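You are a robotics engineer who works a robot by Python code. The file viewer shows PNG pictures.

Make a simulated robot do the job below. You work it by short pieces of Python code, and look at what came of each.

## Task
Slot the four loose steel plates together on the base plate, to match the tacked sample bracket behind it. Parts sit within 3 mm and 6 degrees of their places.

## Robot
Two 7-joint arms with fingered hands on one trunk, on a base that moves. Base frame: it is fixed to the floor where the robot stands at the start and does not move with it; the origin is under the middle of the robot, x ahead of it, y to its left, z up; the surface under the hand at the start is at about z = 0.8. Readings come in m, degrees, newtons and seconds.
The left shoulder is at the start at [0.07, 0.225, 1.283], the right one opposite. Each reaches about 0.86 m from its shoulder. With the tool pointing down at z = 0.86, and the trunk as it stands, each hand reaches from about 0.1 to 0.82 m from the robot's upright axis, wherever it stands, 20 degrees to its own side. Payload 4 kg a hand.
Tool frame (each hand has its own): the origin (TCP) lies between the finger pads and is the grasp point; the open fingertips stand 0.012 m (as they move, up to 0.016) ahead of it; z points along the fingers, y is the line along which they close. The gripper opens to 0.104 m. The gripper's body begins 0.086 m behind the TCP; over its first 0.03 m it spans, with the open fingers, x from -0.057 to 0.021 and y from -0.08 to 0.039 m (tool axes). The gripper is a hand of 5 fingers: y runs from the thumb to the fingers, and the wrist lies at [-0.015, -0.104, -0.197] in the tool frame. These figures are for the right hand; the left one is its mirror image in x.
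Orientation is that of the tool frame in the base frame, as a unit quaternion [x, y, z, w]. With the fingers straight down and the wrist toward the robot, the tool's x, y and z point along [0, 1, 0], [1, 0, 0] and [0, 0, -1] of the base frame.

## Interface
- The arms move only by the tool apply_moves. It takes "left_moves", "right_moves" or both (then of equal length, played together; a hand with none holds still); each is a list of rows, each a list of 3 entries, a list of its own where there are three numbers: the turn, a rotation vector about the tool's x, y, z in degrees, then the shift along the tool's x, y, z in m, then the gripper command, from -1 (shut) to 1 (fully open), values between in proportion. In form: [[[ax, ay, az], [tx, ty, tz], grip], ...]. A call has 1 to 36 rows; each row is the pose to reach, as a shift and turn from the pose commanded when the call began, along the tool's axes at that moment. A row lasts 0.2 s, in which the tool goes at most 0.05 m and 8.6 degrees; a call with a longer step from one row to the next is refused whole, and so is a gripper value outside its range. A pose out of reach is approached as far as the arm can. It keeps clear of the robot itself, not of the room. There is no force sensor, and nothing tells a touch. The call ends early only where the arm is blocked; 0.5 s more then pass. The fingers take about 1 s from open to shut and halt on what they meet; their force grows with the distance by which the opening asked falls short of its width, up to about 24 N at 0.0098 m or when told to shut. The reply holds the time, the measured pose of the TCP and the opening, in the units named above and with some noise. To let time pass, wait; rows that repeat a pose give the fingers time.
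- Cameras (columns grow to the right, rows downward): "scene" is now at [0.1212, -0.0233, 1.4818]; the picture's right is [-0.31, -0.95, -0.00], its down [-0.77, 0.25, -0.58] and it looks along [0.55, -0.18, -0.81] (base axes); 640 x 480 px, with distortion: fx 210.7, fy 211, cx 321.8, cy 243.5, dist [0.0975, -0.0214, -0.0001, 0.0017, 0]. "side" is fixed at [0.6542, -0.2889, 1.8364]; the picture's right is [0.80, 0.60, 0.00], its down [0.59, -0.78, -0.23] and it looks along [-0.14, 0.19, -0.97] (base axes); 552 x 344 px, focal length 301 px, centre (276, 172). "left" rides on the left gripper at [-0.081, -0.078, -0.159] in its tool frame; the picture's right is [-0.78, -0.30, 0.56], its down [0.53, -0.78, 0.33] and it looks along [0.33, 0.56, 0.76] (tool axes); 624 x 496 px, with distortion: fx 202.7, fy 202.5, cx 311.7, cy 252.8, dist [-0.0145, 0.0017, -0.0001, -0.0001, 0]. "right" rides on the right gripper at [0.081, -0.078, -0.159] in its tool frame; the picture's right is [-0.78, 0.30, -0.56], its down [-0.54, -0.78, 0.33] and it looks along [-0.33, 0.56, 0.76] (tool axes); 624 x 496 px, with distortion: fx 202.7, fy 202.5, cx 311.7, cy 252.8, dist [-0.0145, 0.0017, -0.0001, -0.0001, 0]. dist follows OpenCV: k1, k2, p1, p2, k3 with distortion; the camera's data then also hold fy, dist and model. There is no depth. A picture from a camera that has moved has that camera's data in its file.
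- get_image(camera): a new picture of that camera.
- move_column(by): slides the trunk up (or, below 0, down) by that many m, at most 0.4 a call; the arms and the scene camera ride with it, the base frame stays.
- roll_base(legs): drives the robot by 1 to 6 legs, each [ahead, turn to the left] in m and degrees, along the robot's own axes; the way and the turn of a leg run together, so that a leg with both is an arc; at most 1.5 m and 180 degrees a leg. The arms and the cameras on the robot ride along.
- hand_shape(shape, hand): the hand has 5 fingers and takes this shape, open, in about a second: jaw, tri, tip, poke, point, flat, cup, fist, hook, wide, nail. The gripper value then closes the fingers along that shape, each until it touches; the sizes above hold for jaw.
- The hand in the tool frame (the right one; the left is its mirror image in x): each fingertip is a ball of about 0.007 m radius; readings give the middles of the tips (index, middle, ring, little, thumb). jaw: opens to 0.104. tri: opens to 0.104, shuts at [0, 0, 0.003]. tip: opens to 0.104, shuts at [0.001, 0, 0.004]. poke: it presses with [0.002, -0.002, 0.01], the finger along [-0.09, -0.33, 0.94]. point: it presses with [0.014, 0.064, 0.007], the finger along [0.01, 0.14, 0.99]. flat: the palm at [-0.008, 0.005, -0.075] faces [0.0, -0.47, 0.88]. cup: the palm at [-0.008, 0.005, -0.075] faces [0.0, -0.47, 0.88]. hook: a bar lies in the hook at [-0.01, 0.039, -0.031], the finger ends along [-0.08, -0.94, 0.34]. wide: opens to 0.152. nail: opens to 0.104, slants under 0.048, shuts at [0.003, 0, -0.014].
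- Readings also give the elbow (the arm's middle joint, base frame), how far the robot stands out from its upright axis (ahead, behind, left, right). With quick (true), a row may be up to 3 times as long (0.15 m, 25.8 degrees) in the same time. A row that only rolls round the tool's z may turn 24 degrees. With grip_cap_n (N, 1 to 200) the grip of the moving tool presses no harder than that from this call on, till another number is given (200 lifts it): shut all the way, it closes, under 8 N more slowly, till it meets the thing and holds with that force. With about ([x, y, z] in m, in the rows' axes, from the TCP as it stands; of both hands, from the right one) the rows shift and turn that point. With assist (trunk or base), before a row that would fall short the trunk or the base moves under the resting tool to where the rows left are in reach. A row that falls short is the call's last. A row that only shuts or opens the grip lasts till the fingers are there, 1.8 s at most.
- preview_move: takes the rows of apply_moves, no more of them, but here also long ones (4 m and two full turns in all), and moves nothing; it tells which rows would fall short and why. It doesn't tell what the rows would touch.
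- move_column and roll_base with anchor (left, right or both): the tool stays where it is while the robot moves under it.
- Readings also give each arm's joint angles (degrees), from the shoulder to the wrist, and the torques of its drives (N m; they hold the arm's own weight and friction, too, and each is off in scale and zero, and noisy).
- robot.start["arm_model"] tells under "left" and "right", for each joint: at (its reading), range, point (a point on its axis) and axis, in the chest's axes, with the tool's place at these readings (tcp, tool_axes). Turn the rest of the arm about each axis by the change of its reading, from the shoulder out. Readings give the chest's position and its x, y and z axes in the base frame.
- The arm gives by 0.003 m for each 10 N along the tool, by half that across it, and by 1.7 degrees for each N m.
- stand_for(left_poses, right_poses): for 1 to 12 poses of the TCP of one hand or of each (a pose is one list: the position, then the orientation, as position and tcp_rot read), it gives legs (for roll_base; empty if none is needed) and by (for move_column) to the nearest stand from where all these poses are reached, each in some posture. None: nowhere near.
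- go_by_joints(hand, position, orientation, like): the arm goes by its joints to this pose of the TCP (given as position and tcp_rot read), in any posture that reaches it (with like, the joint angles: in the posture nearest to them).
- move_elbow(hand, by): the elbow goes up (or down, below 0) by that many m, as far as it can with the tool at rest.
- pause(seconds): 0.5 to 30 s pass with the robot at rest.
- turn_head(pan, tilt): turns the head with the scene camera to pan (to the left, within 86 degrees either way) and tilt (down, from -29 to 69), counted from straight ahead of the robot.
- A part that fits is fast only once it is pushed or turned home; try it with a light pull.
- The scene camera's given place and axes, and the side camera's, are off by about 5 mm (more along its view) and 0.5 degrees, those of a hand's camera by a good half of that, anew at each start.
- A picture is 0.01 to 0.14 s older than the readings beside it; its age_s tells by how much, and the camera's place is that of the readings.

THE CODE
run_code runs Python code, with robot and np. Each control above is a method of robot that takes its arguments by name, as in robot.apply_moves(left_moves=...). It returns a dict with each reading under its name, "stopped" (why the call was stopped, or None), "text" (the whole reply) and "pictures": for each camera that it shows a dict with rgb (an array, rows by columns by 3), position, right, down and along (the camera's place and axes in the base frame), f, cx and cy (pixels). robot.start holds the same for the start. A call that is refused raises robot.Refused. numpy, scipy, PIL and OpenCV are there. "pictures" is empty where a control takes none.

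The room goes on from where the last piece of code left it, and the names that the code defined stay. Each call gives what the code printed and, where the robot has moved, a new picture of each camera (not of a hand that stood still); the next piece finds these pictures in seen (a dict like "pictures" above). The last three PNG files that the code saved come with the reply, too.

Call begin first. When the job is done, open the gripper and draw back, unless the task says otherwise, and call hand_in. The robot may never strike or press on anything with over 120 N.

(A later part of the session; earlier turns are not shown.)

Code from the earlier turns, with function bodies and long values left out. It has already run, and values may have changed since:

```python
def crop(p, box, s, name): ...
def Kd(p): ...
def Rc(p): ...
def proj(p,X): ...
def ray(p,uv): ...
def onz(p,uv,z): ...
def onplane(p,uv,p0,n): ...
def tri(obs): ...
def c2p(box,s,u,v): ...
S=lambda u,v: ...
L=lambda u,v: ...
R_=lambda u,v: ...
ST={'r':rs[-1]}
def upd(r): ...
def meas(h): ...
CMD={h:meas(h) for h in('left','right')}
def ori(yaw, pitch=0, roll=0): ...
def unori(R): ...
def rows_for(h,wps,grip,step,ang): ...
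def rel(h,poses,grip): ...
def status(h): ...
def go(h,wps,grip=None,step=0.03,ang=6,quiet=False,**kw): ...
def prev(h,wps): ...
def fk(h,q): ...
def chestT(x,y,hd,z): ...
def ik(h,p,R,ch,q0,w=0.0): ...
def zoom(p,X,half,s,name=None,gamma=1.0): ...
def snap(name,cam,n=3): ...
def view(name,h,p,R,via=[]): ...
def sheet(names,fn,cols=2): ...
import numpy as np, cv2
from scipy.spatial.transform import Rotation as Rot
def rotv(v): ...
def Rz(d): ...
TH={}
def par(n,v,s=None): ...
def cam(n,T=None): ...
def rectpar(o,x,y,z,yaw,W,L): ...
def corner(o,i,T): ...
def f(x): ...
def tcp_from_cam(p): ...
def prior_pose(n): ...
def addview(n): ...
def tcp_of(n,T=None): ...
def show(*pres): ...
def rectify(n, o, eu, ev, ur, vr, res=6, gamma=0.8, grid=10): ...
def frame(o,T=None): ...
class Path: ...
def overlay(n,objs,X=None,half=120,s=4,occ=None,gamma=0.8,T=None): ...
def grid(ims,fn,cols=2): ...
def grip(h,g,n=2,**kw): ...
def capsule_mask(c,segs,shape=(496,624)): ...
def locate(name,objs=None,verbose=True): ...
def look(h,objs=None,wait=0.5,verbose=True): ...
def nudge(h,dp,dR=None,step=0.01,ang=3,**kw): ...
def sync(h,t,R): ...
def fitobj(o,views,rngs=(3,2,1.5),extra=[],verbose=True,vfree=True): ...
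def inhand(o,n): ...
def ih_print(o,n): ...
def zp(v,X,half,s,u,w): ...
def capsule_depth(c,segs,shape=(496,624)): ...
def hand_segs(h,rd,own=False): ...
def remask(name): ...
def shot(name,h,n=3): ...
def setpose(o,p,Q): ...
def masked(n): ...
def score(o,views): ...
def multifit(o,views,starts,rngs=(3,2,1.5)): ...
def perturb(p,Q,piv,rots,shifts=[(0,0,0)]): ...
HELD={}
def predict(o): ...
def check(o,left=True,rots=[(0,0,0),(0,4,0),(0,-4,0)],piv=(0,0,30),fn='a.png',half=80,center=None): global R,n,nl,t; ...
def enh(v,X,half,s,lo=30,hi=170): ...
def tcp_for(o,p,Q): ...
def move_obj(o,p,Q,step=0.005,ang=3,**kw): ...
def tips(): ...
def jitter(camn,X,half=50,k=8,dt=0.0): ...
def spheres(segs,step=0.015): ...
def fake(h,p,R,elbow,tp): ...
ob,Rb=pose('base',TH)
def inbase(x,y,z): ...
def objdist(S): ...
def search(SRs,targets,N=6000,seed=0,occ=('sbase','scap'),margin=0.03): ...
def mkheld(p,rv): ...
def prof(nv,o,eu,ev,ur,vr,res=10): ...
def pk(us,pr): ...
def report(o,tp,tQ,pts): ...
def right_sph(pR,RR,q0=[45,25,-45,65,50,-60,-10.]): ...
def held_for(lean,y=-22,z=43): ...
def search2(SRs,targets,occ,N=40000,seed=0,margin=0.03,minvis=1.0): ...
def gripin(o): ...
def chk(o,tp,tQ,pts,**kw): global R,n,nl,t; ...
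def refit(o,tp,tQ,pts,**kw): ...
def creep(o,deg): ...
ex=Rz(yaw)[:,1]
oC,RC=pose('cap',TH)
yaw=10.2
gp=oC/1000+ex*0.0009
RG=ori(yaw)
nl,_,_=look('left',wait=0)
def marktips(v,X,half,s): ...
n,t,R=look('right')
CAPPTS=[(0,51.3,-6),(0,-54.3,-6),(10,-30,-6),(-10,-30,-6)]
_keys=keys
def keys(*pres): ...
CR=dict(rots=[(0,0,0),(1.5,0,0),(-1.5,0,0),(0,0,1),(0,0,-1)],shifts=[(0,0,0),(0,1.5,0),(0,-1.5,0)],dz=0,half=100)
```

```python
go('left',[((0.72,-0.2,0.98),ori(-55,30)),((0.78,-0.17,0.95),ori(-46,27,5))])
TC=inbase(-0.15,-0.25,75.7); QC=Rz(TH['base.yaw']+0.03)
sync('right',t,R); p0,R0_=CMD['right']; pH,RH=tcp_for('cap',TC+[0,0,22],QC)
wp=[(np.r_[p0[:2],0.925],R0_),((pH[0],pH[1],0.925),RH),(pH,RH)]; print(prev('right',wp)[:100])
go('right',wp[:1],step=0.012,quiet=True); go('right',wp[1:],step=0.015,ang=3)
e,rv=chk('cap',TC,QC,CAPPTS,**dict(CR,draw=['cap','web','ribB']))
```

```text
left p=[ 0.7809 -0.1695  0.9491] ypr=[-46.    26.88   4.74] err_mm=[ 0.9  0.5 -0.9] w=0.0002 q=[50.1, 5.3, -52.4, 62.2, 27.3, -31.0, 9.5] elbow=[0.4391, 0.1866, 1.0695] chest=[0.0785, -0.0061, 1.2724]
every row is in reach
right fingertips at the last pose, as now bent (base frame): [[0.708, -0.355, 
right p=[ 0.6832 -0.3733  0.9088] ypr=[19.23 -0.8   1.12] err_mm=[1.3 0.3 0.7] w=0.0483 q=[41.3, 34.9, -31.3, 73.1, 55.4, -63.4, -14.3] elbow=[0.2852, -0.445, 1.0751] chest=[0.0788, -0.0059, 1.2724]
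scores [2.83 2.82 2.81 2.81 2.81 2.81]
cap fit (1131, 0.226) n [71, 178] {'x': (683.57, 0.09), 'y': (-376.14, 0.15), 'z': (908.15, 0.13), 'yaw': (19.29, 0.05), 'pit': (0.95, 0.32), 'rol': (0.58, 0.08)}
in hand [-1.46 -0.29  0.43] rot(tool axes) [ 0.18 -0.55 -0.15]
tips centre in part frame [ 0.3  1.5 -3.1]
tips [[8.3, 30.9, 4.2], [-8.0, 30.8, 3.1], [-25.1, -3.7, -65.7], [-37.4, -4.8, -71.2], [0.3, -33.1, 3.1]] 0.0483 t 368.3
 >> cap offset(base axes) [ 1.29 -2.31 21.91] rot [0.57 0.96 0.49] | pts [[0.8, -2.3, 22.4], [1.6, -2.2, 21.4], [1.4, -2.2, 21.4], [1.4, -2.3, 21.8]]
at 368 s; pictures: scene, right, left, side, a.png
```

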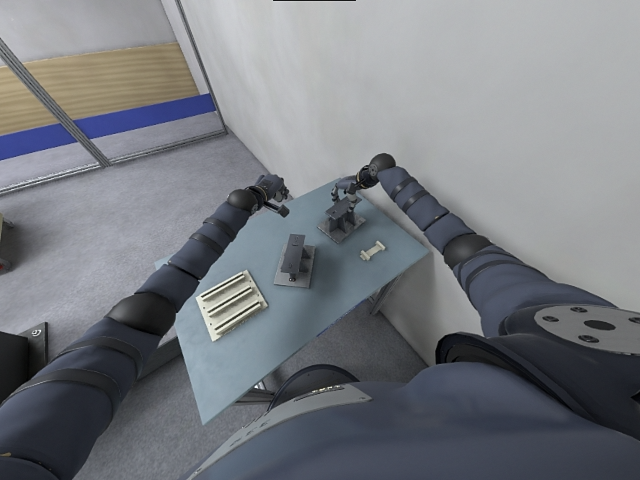

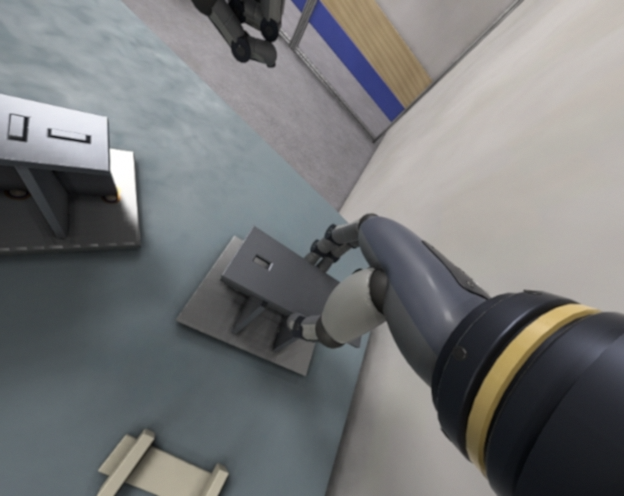

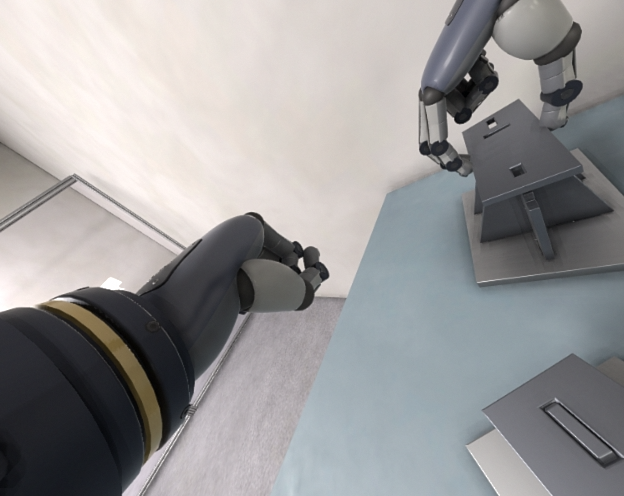

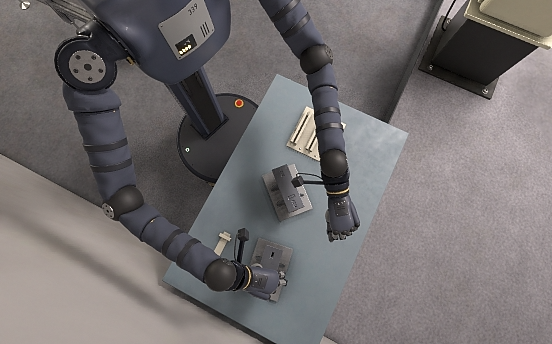

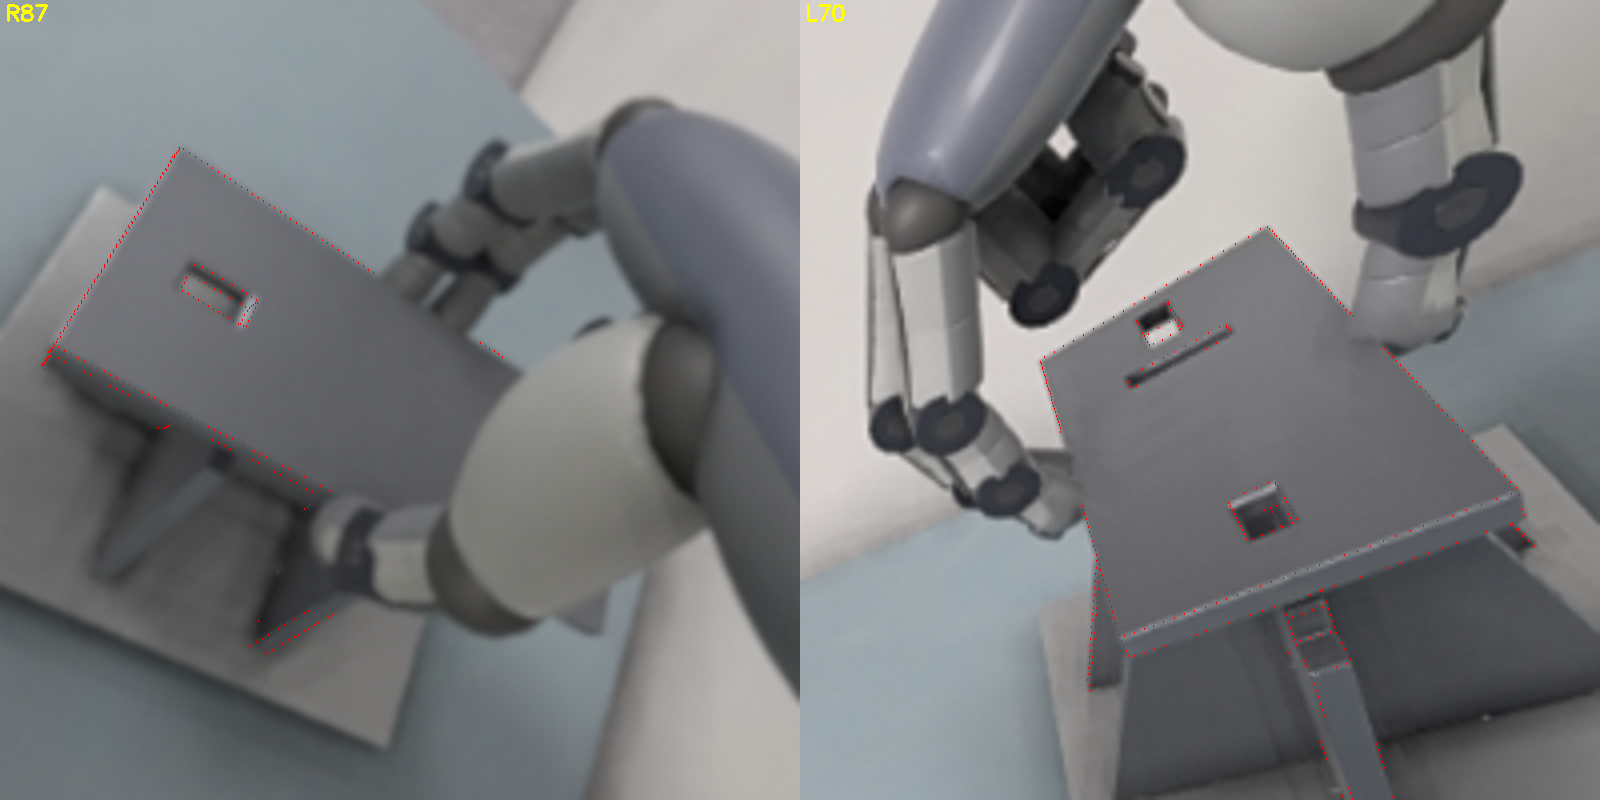

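```python
sync('right',t,R)
go('right',[tcp_for('cap',TC+[0,0,18],QC),tcp_for('cap',TC+[0,0,11],QC)],step=0.003,ang=2)
e,rv=chk('cap',TC,QC,CAPPTS,**dict(CR,draw=['cap','web','ribB']))
```

```text
right p=[ 0.68   -0.373   0.8964] ypr=[19.22  0.14  0.8 ] err_mm=[-1.4 -0.1 -1.3] w=0.0483 q=[39.3, 35.0, -31.1, 73.8, 55.0, -61.0, -14.5] elbow=[0.2782, -0.4417, 1.0698] chest=[0.0788, -0.0061, 1.2724]
scores [2.63 2.63 2.63 2.63 2.63 2.63]
cap fit (1086, 0.229) n [80, 177] {'x': (680.19, 0.08), 'y': (-374.34, 0.1), 'z': (896.68, 0.12), 'yaw': (18.33, 0.05), 'pit': (-0.37, 0.32), 'rol': (0.28, 0.08)}
in hand [-1.66 -0.32  0.81] rot(tool axes) [-0.09 -0.5   0.8 ]
tips centre in part frame [ 0.3  1.7 -2.7]
tips [[8.3, 30.9, 4.2], [-8.6, 31.7, 4.1], [-25.1, -3.7, -65.7], [-37.4, -4.8, -71.2], [0.9, -33.1, 3.0]] 0.0483 t 370.3
 >> cap offset(base axes) [-1.33  0.48 10.43] rot [ 0.27 -0.37 -0.46] | pts [[-0.9, 0.5, 10.7], [-1.7, 0.5, 10.2], [-1.5, 0.4, 10.4], [-1.5, 0.6, 10.2]]
at 370 s; pictures: scene, right, side, a.png
```

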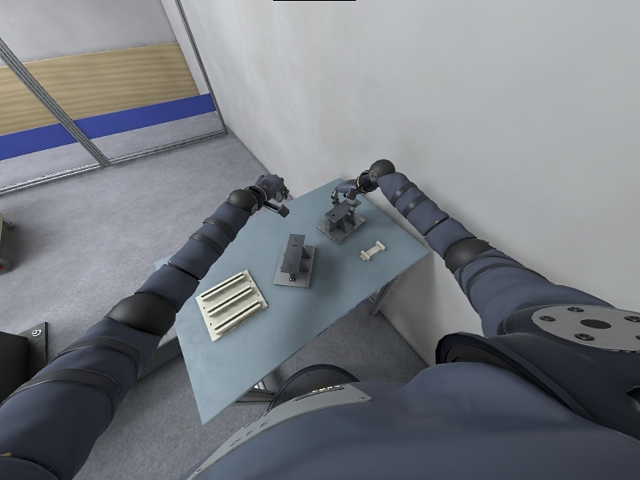

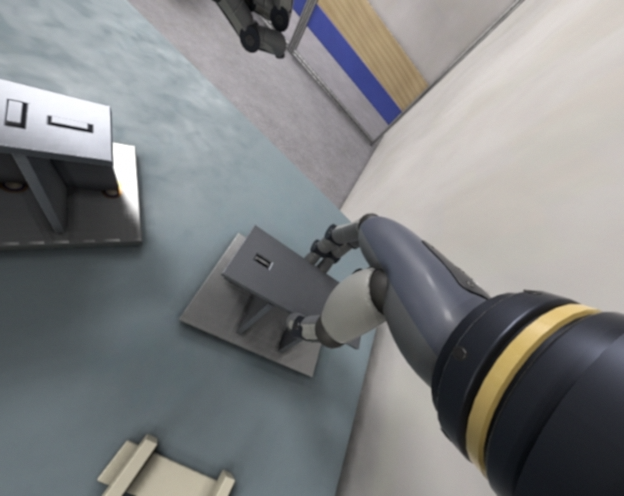

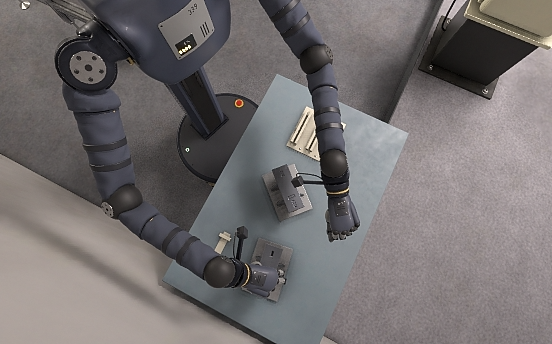

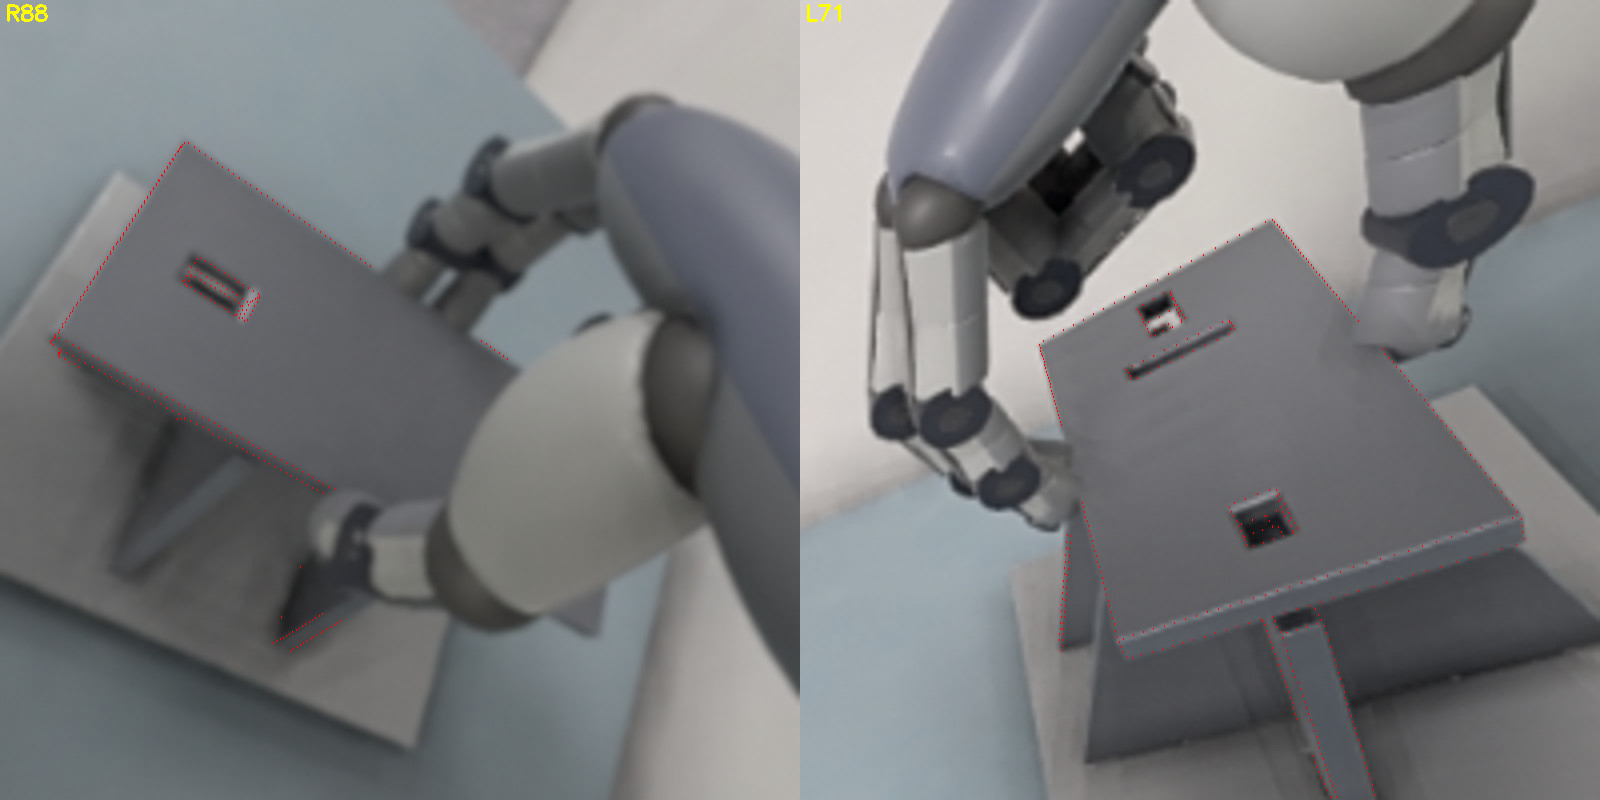

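```python
status('right')
nudge('right',Rb@np.array([0.0013,-0.0004,-0.001]),dR=Rot.from_euler('z',0.4,degrees=True),step=0.001)
e,rv=chk('cap',TC,QC,CAPPTS,**dict(CR,draw=['cap','web','ribB']))
status('right')
```

```text
right p=[ 0.6818 -0.3705  0.8961] ypr=[19.28  0.23  0.86] err_mm=[-1.   2.3 -0.6] w=0.0483 q=[39.4, 34.8, -31.1, 73.3, 54.9, -60.9, -14.7] elbow=[0.2785, -0.4393, 1.0697] chest=[0.0788, -0.006, 1.2724]
scores [2.6 2.6 2.6 2.6 2.6 2.6]
cap fit (1079, 0.218) n [79, 163] {'x': (682.17, 0.08), 'y': (-374.01, 0.1), 'z': (895.07, 0.12), 'yaw': (18.9, 0.06), 'pit': (-0.27, 0.33), 'rol': (0.07, 0.08)}
in hand [-1.69 -0.4   0.71] rot(tool axes) [-0.04 -0.73  0.28]
tips centre in part frame [ 0.4  1.7 -2.8]
tips [[9.6, 31.2, 3.7], [-8.6, 31.7, 4.1], [-25.1, -3.7, -65.7], [-37.4, -4.8, -71.2], [0.9, -33.1, 3.0]] 0.048 t 371.6
 >> cap offset(base axes) [0.64 0.16 8.83] rot [ 0.07 -0.27  0.1 ] | pts [[0.6, 0.2, 8.9], [0.8, 0.2, 8.8], [0.7, 0.2, 8.8], [0.7, 0.1, 8.7]]
at 372 s; pictures: scene, side, a.png
```

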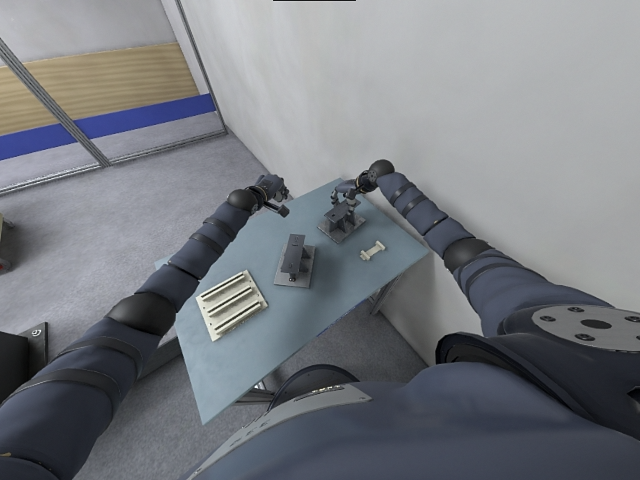

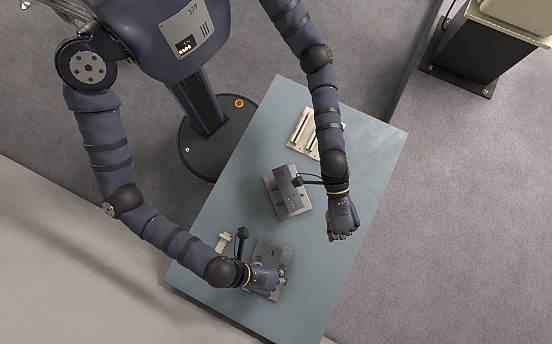

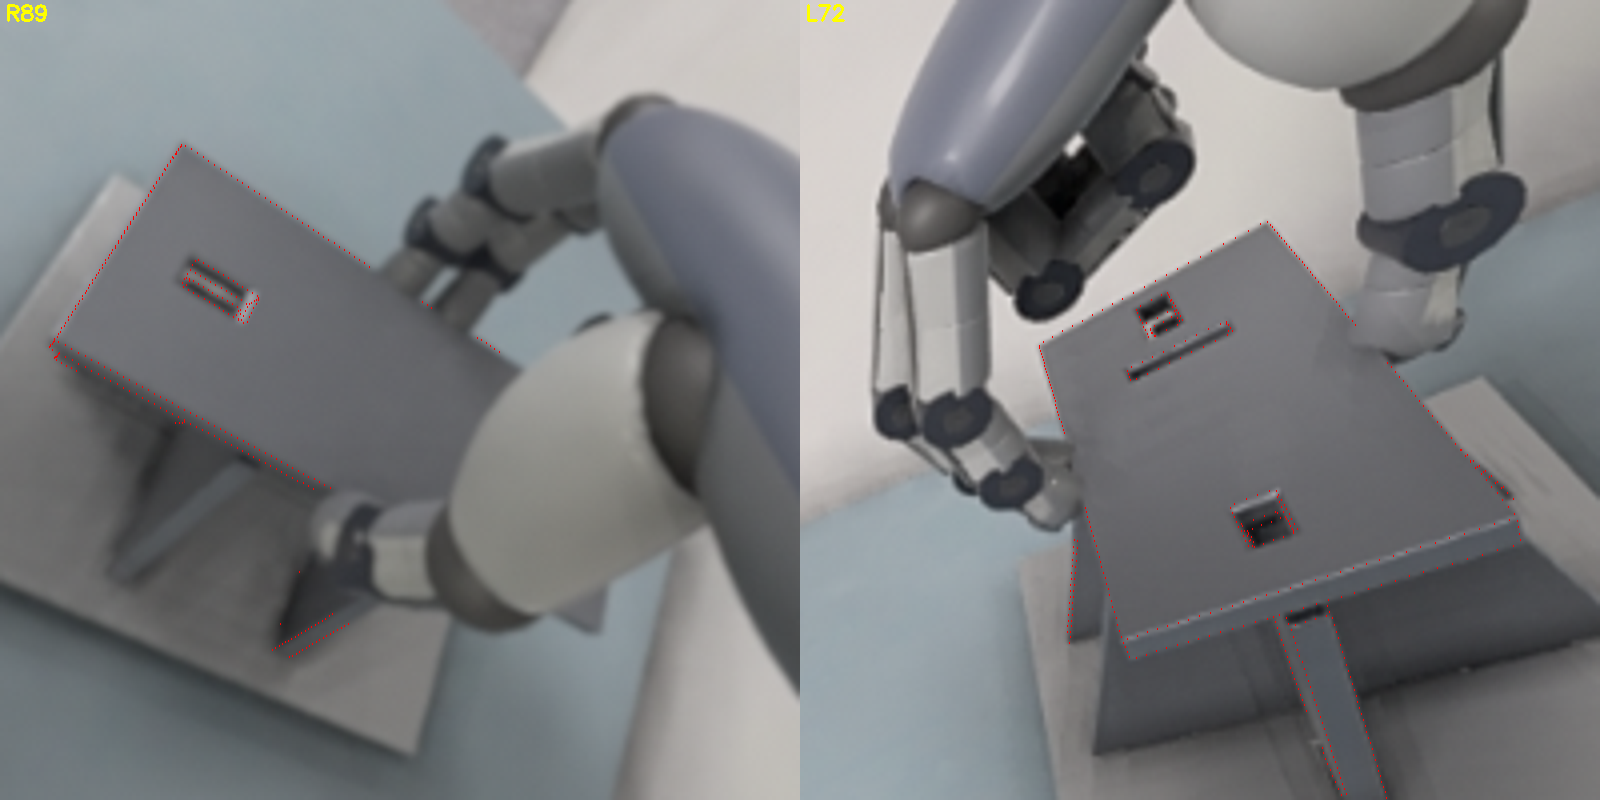

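```python
nudge('right',Rb@np.array([-0.0004,-0.0001,-0.0005]),step=0.001)
nudge('right',Rb@np.array([0,0,-0.004]),step=0.001)
e,rv=chk('cap',TC,QC,CAPPTS,**dict(CR,draw=['cap','web','ribB']))
status('right')
```

```text
right p=[ 0.6819 -0.3721  0.8954] ypr=[19.22  0.14  0.8 ] err_mm=[-0.5  1.  -0.8] w=0.048 q=[39.3, 34.8, -31.1, 73.4, 54.9, -60.8, -14.7] elbow=[0.28, -0.4396, 1.0699] chest=[0.0787, -0.0061, 1.2723]
right p=[ 0.6795 -0.3706  0.8933] ypr=[19.22  0.2   0.71] err_mm=[-2.9  2.5  1.1] w=0.048 q=[39.1, 34.8, -31.1, 73.4, 54.8, -60.5, -14.7] elbow=[0.2758, -0.4425, 1.0701] chest=[0.0787, -0.0061, 1.2724]
scores [2.59 2.58 2.58 2.57 2.57 2.57]
cap fit (1089, 0.228) n [86, 164] {'x': (681.07, 0.08), 'y': (-374.38, 0.1), 'z': (892.5, 0.12), 'yaw': (19.16, 0.05), 'pit': (-0.15, 0.31), 'rol': (-0.24, 0.08)}
in hand [-2.07 -0.18  0.56] rot(tool axes) [ 0.14 -1.03 -0.02]
tips centre in part frame [ 0.2  2.1 -2.9]
tips [[9.6, 31.2, 3.7], [-8.6, 31.7, 4.1], [-25.1, -3.7, -65.7], [-37.4, -4.8, -71.2], [0.4, -32.9, 3.2]] 0.048 t 373.6
 >> cap offset(base axes) [-0.52  0.16  6.26] rot [-0.24 -0.15  0.36] | pts [[-0.8, 0.1, 6.0], [-0.2, 0.1, 6.5], [-0.3, 0.2, 6.4], [-0.3, 0.1, 6.4]]
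at 374 s; pictures: scene, side, a.png
```

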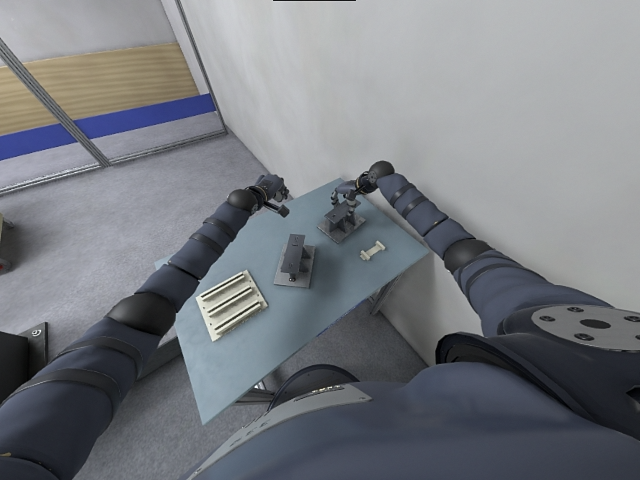

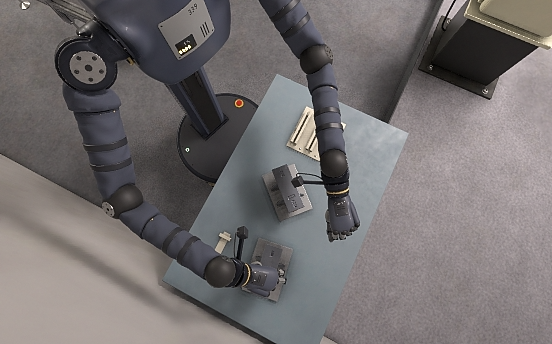

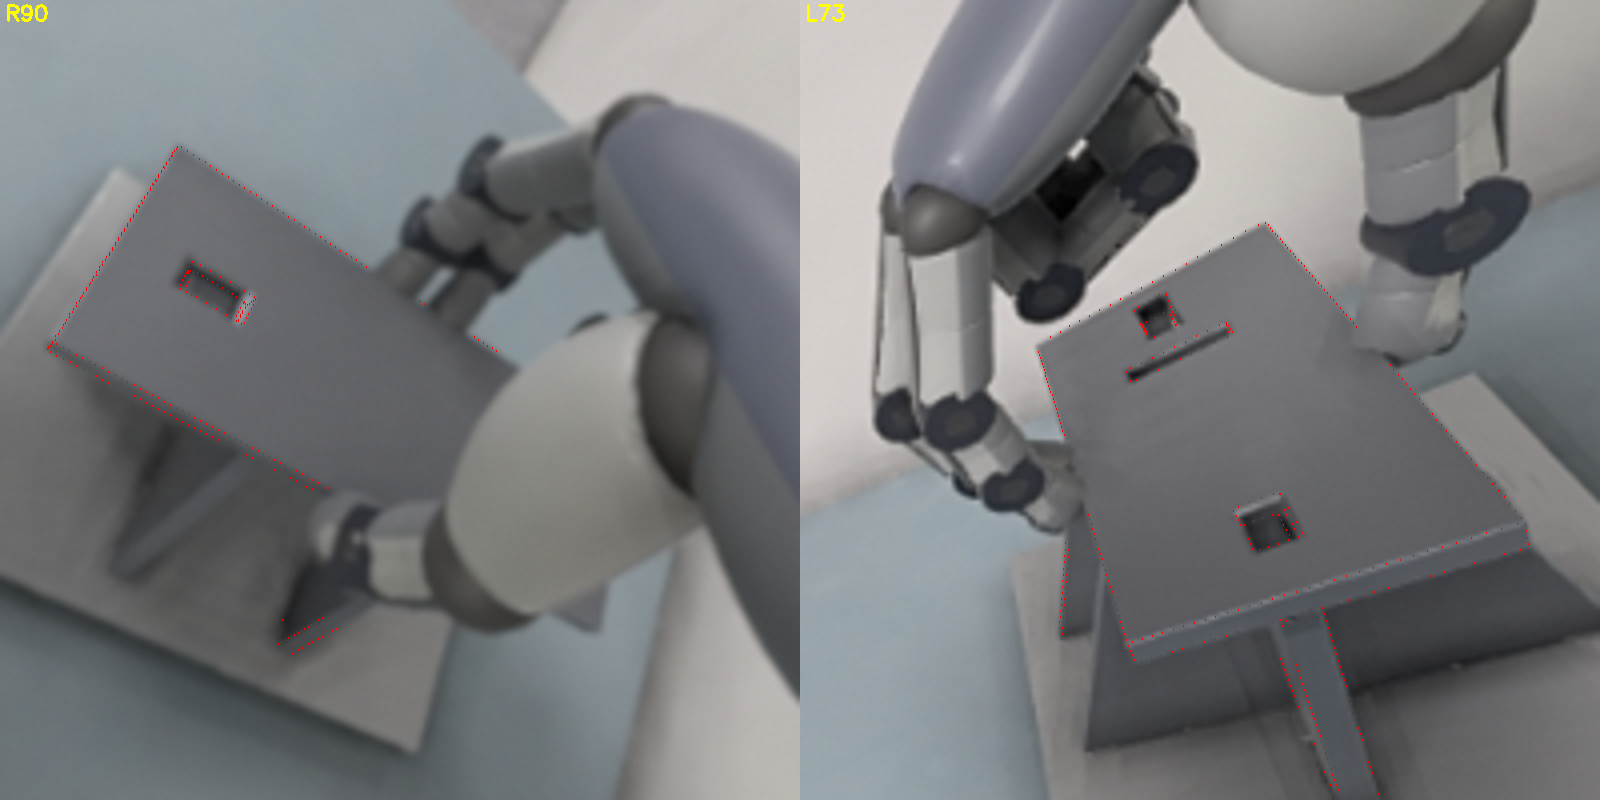

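```python
nudge('right',Rb@np.array([0.0003,0,-0.0035]),step=0.001)
e,rv=chk('cap',TC,QC,CAPPTS,**dict(CR,draw=['cap','web','ribB']))
status('right')
```

```text
right p=[ 0.682  -0.3712  0.8892] ypr=[19.22  0.23  0.87] err_mm=[-0.7  1.8  0.5] w=0.048 q=[39.0, 34.5, -31.2, 72.7, 54.8, -60.1, -15.1] elbow=[0.278, -0.4388, 1.0681] chest=[0.0787, -0.0064, 1.2723]
scores [2.25 2.24 2.23 2.23 2.23 2.23]
cap fit (1073, 0.214) n [80, 149] {'x': (681.83, 0.08), 'y': (-374.88, 0.11), 'z': (887.87, 0.13), 'yaw': (18.99, 0.06), 'pit': (-0.2, 0.35), 'rol': (-0.65, 0.09)}
in hand [-2.15 -0.4   0.7 ] rot(tool axes) [ 0.07 -1.45  0.11]
tips centre in part frame [ 0.4  2.2 -2.7]
tips [[9.6, 31.2, 3.7], [-8.6, 31.7, 4.1], [-25.1, -3.7, -65.7], [-37.4, -4.8, -71.2], [0.4, -32.9, 3.2]] 0.0475 t 375.3
 >> cap offset(base axes) [ 0.05 -0.56  1.63] rot [-0.65 -0.2   0.19] | pts [[-0.1, -0.6, 1.0], [0.3, -0.6, 2.2], [0.2, -0.6, 2.0], [0.2, -0.7, 1.9]]
at 375 s; pictures: scene, right, side, a.png
```

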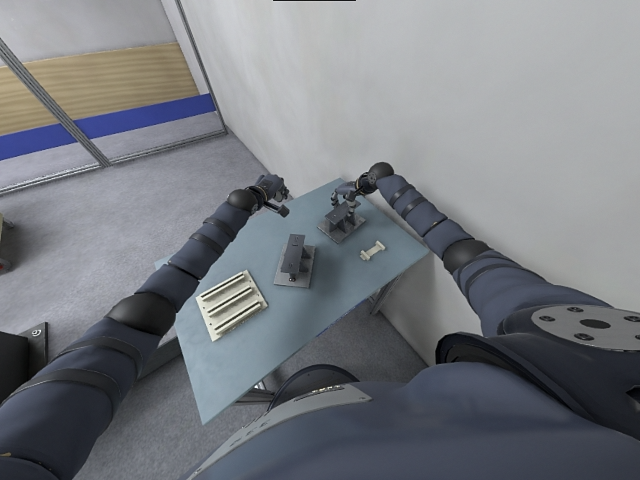

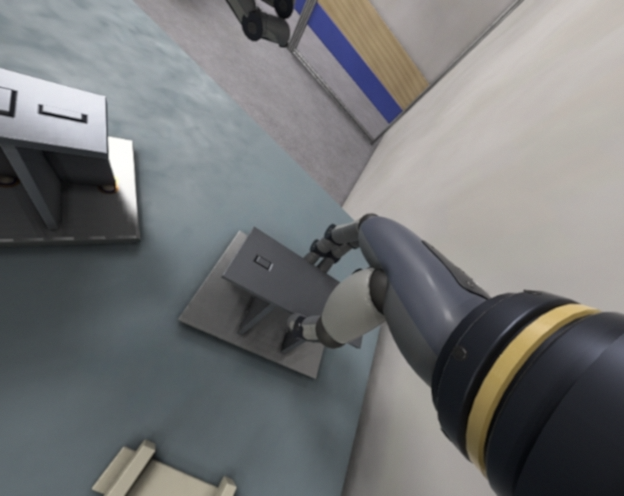

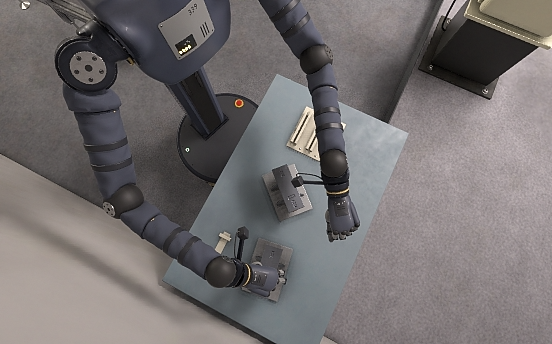

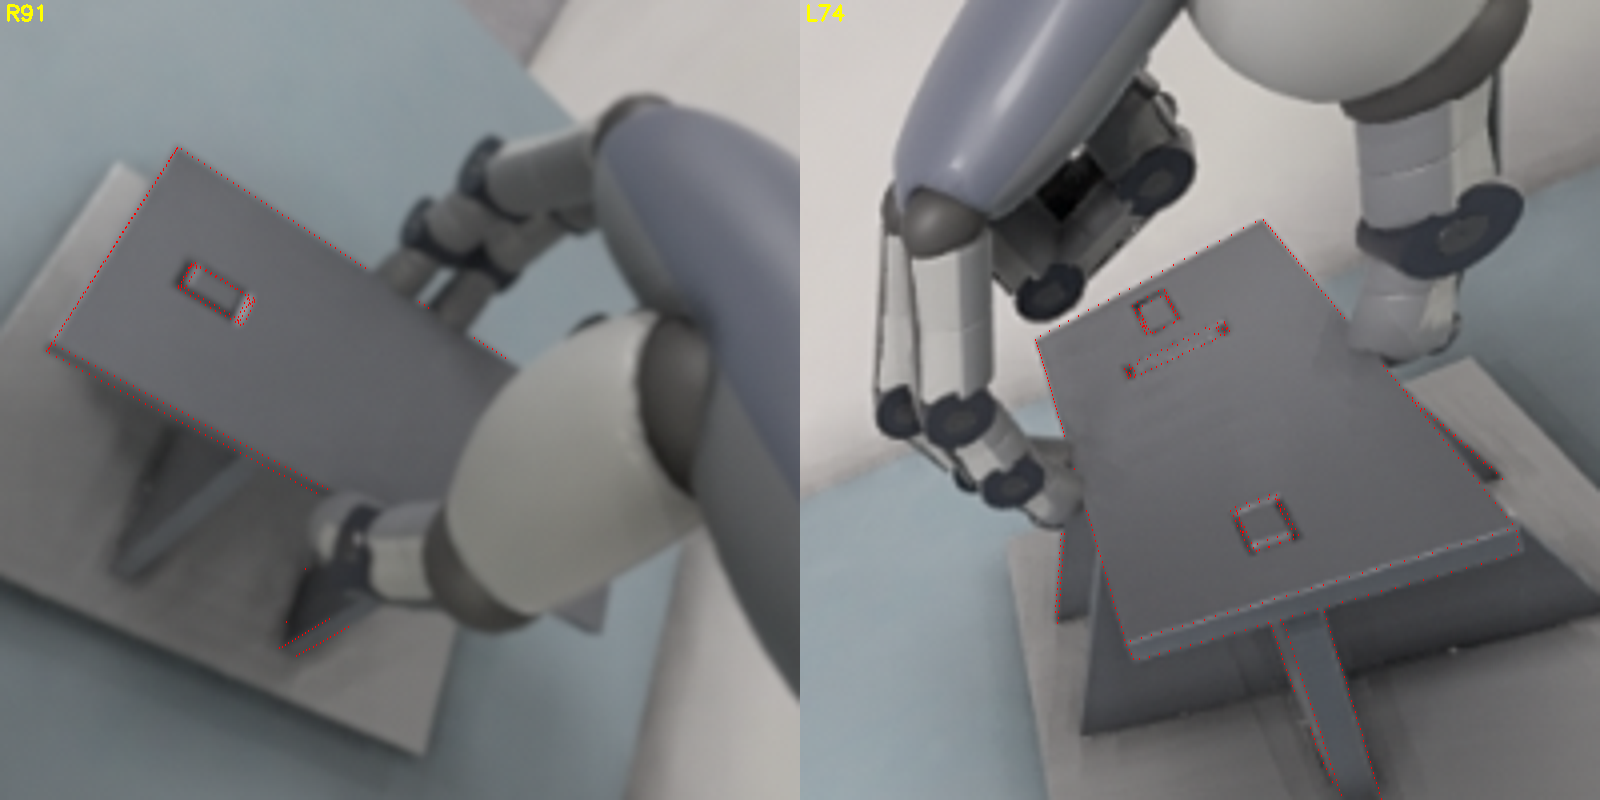

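```python
nudge('right',Rb@np.array([0.0,0.0003,-0.0022]),step=0.001)
e,rv=chk('cap',TC,QC,CAPPTS,**dict(CR,draw=['cap','web','ribB']))
status('right')
```

```text
right p=[ 0.6817 -0.3709  0.8867] ypr=[19.22  0.2   0.71] err_mm=[-0.9  1.8  0.2] w=0.0472 q=[38.9, 34.4, -31.3, 72.4, 54.8, -59.8, -15.3] elbow=[0.2778, -0.4358, 1.0685] chest=[0.0784, -0.0063, 1.2724]
scores [2.15 2.15 2.15 2.08 2.08 2.08]
cap fit (1066, 0.182) n [53, 148] {'x': (681.39, 0.09), 'y': (-373.58, 0.2), 'z': (886.8, 0.15), 'yaw': (19.04, 0.05), 'pit': (0.03, 0.33), 'rol': (-0.01, 0.09)}
in hand [-0.72 -0.97 -0.14] rot(tool axes) [ 0.22 -0.79  0.09]
tips centre in part frame [ 1.   0.8 -3.6]
tips [[9.6, 31.2, 3.7], [-8.6, 31.7, 4.1], [-25.1, -3.7, -65.7], [-37.4, -4.8, -71.2], [0.4, -32.9, 3.2]] 0.0472 t 376.6
 >> cap offset(base axes) [0.05 0.81 0.56] rot [-0.01  0.03  0.25] | pts [[-0.2, 0.8, 0.5], [0.3, 0.8, 0.6], [0.2, 0.9, 0.6], [0.2, 0.8, 0.6]]
at 377 s; pictures: scene, side, a.png
```

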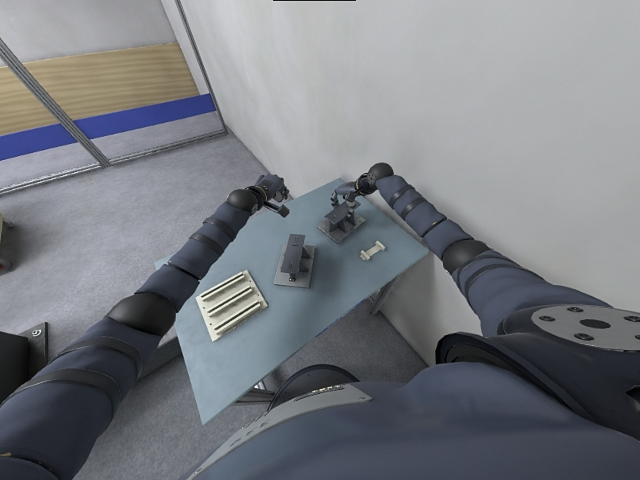

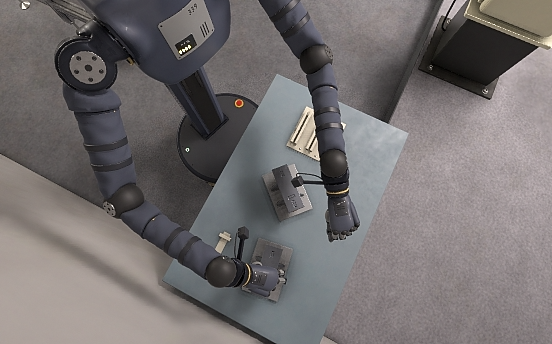

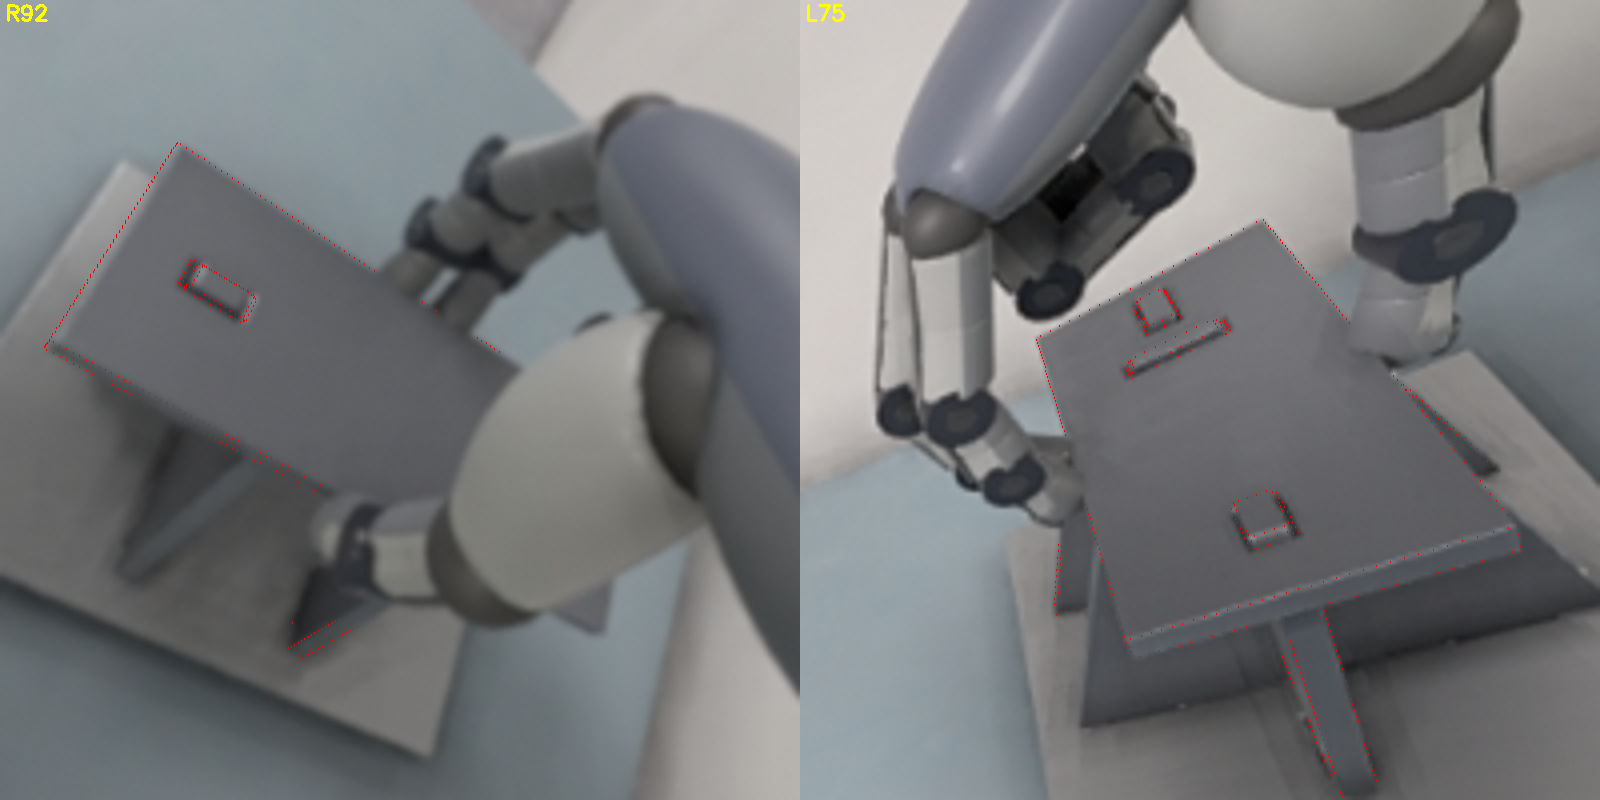

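```python
nudge('right',Rb@np.array([0.0,0.0,-0.0008]),step=0.001)
grip('right',0.12,2); grip('right',0.3,2)
status('right'); tips()
nudge('right',np.array([0,0,0.02]),step=0.005)
nudge('right',np.array([0,0,0.055]),step=0.012)
n,t,R=look('right'); nl,tl,Rl=look('left')
import inspect
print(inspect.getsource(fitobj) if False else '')
fitobj('cap',[n,nl])
report('cap',TC,QC,CAPPTS)
grid([enh(n,np.array(TC)/1000 if np.abs(TC).max()>5 else np.array(TC),80,5),enh(nl,np.array(TC)/1000 if np.abs(TC).max()>5 else np.array(TC),100,4)],'a.png',2)
```

```text
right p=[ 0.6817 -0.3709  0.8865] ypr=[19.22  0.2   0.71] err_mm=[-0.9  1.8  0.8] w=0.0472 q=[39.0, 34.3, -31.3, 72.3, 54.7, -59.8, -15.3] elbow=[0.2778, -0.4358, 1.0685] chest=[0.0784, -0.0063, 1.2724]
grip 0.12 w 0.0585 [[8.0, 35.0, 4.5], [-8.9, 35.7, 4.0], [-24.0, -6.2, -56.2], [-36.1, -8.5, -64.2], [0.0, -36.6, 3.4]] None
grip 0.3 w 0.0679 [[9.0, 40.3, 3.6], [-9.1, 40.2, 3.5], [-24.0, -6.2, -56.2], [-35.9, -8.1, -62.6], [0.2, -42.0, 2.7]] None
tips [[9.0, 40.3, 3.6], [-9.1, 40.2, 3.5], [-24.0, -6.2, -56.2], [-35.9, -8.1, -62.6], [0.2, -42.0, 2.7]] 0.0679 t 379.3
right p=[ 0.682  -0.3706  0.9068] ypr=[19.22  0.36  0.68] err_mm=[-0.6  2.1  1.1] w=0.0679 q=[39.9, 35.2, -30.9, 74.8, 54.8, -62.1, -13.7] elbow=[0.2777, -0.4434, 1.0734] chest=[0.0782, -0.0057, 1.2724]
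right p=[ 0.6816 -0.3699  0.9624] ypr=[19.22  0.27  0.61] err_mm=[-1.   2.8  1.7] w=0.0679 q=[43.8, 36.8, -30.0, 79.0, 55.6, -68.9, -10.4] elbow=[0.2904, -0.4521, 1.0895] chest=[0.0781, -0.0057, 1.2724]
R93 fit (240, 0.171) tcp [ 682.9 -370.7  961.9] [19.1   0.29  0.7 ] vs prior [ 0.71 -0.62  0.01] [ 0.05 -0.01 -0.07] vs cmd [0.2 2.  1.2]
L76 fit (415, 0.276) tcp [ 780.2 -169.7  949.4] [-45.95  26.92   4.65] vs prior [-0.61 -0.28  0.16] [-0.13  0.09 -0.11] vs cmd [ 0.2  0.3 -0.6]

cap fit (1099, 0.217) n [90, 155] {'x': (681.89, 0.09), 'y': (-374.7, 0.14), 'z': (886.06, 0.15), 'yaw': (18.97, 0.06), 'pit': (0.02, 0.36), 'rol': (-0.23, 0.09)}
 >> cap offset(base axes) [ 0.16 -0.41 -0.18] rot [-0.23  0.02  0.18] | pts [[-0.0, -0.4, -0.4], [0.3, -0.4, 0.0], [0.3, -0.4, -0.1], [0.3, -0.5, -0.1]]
at 383 s; pictures: scene, right, side, a.png
```

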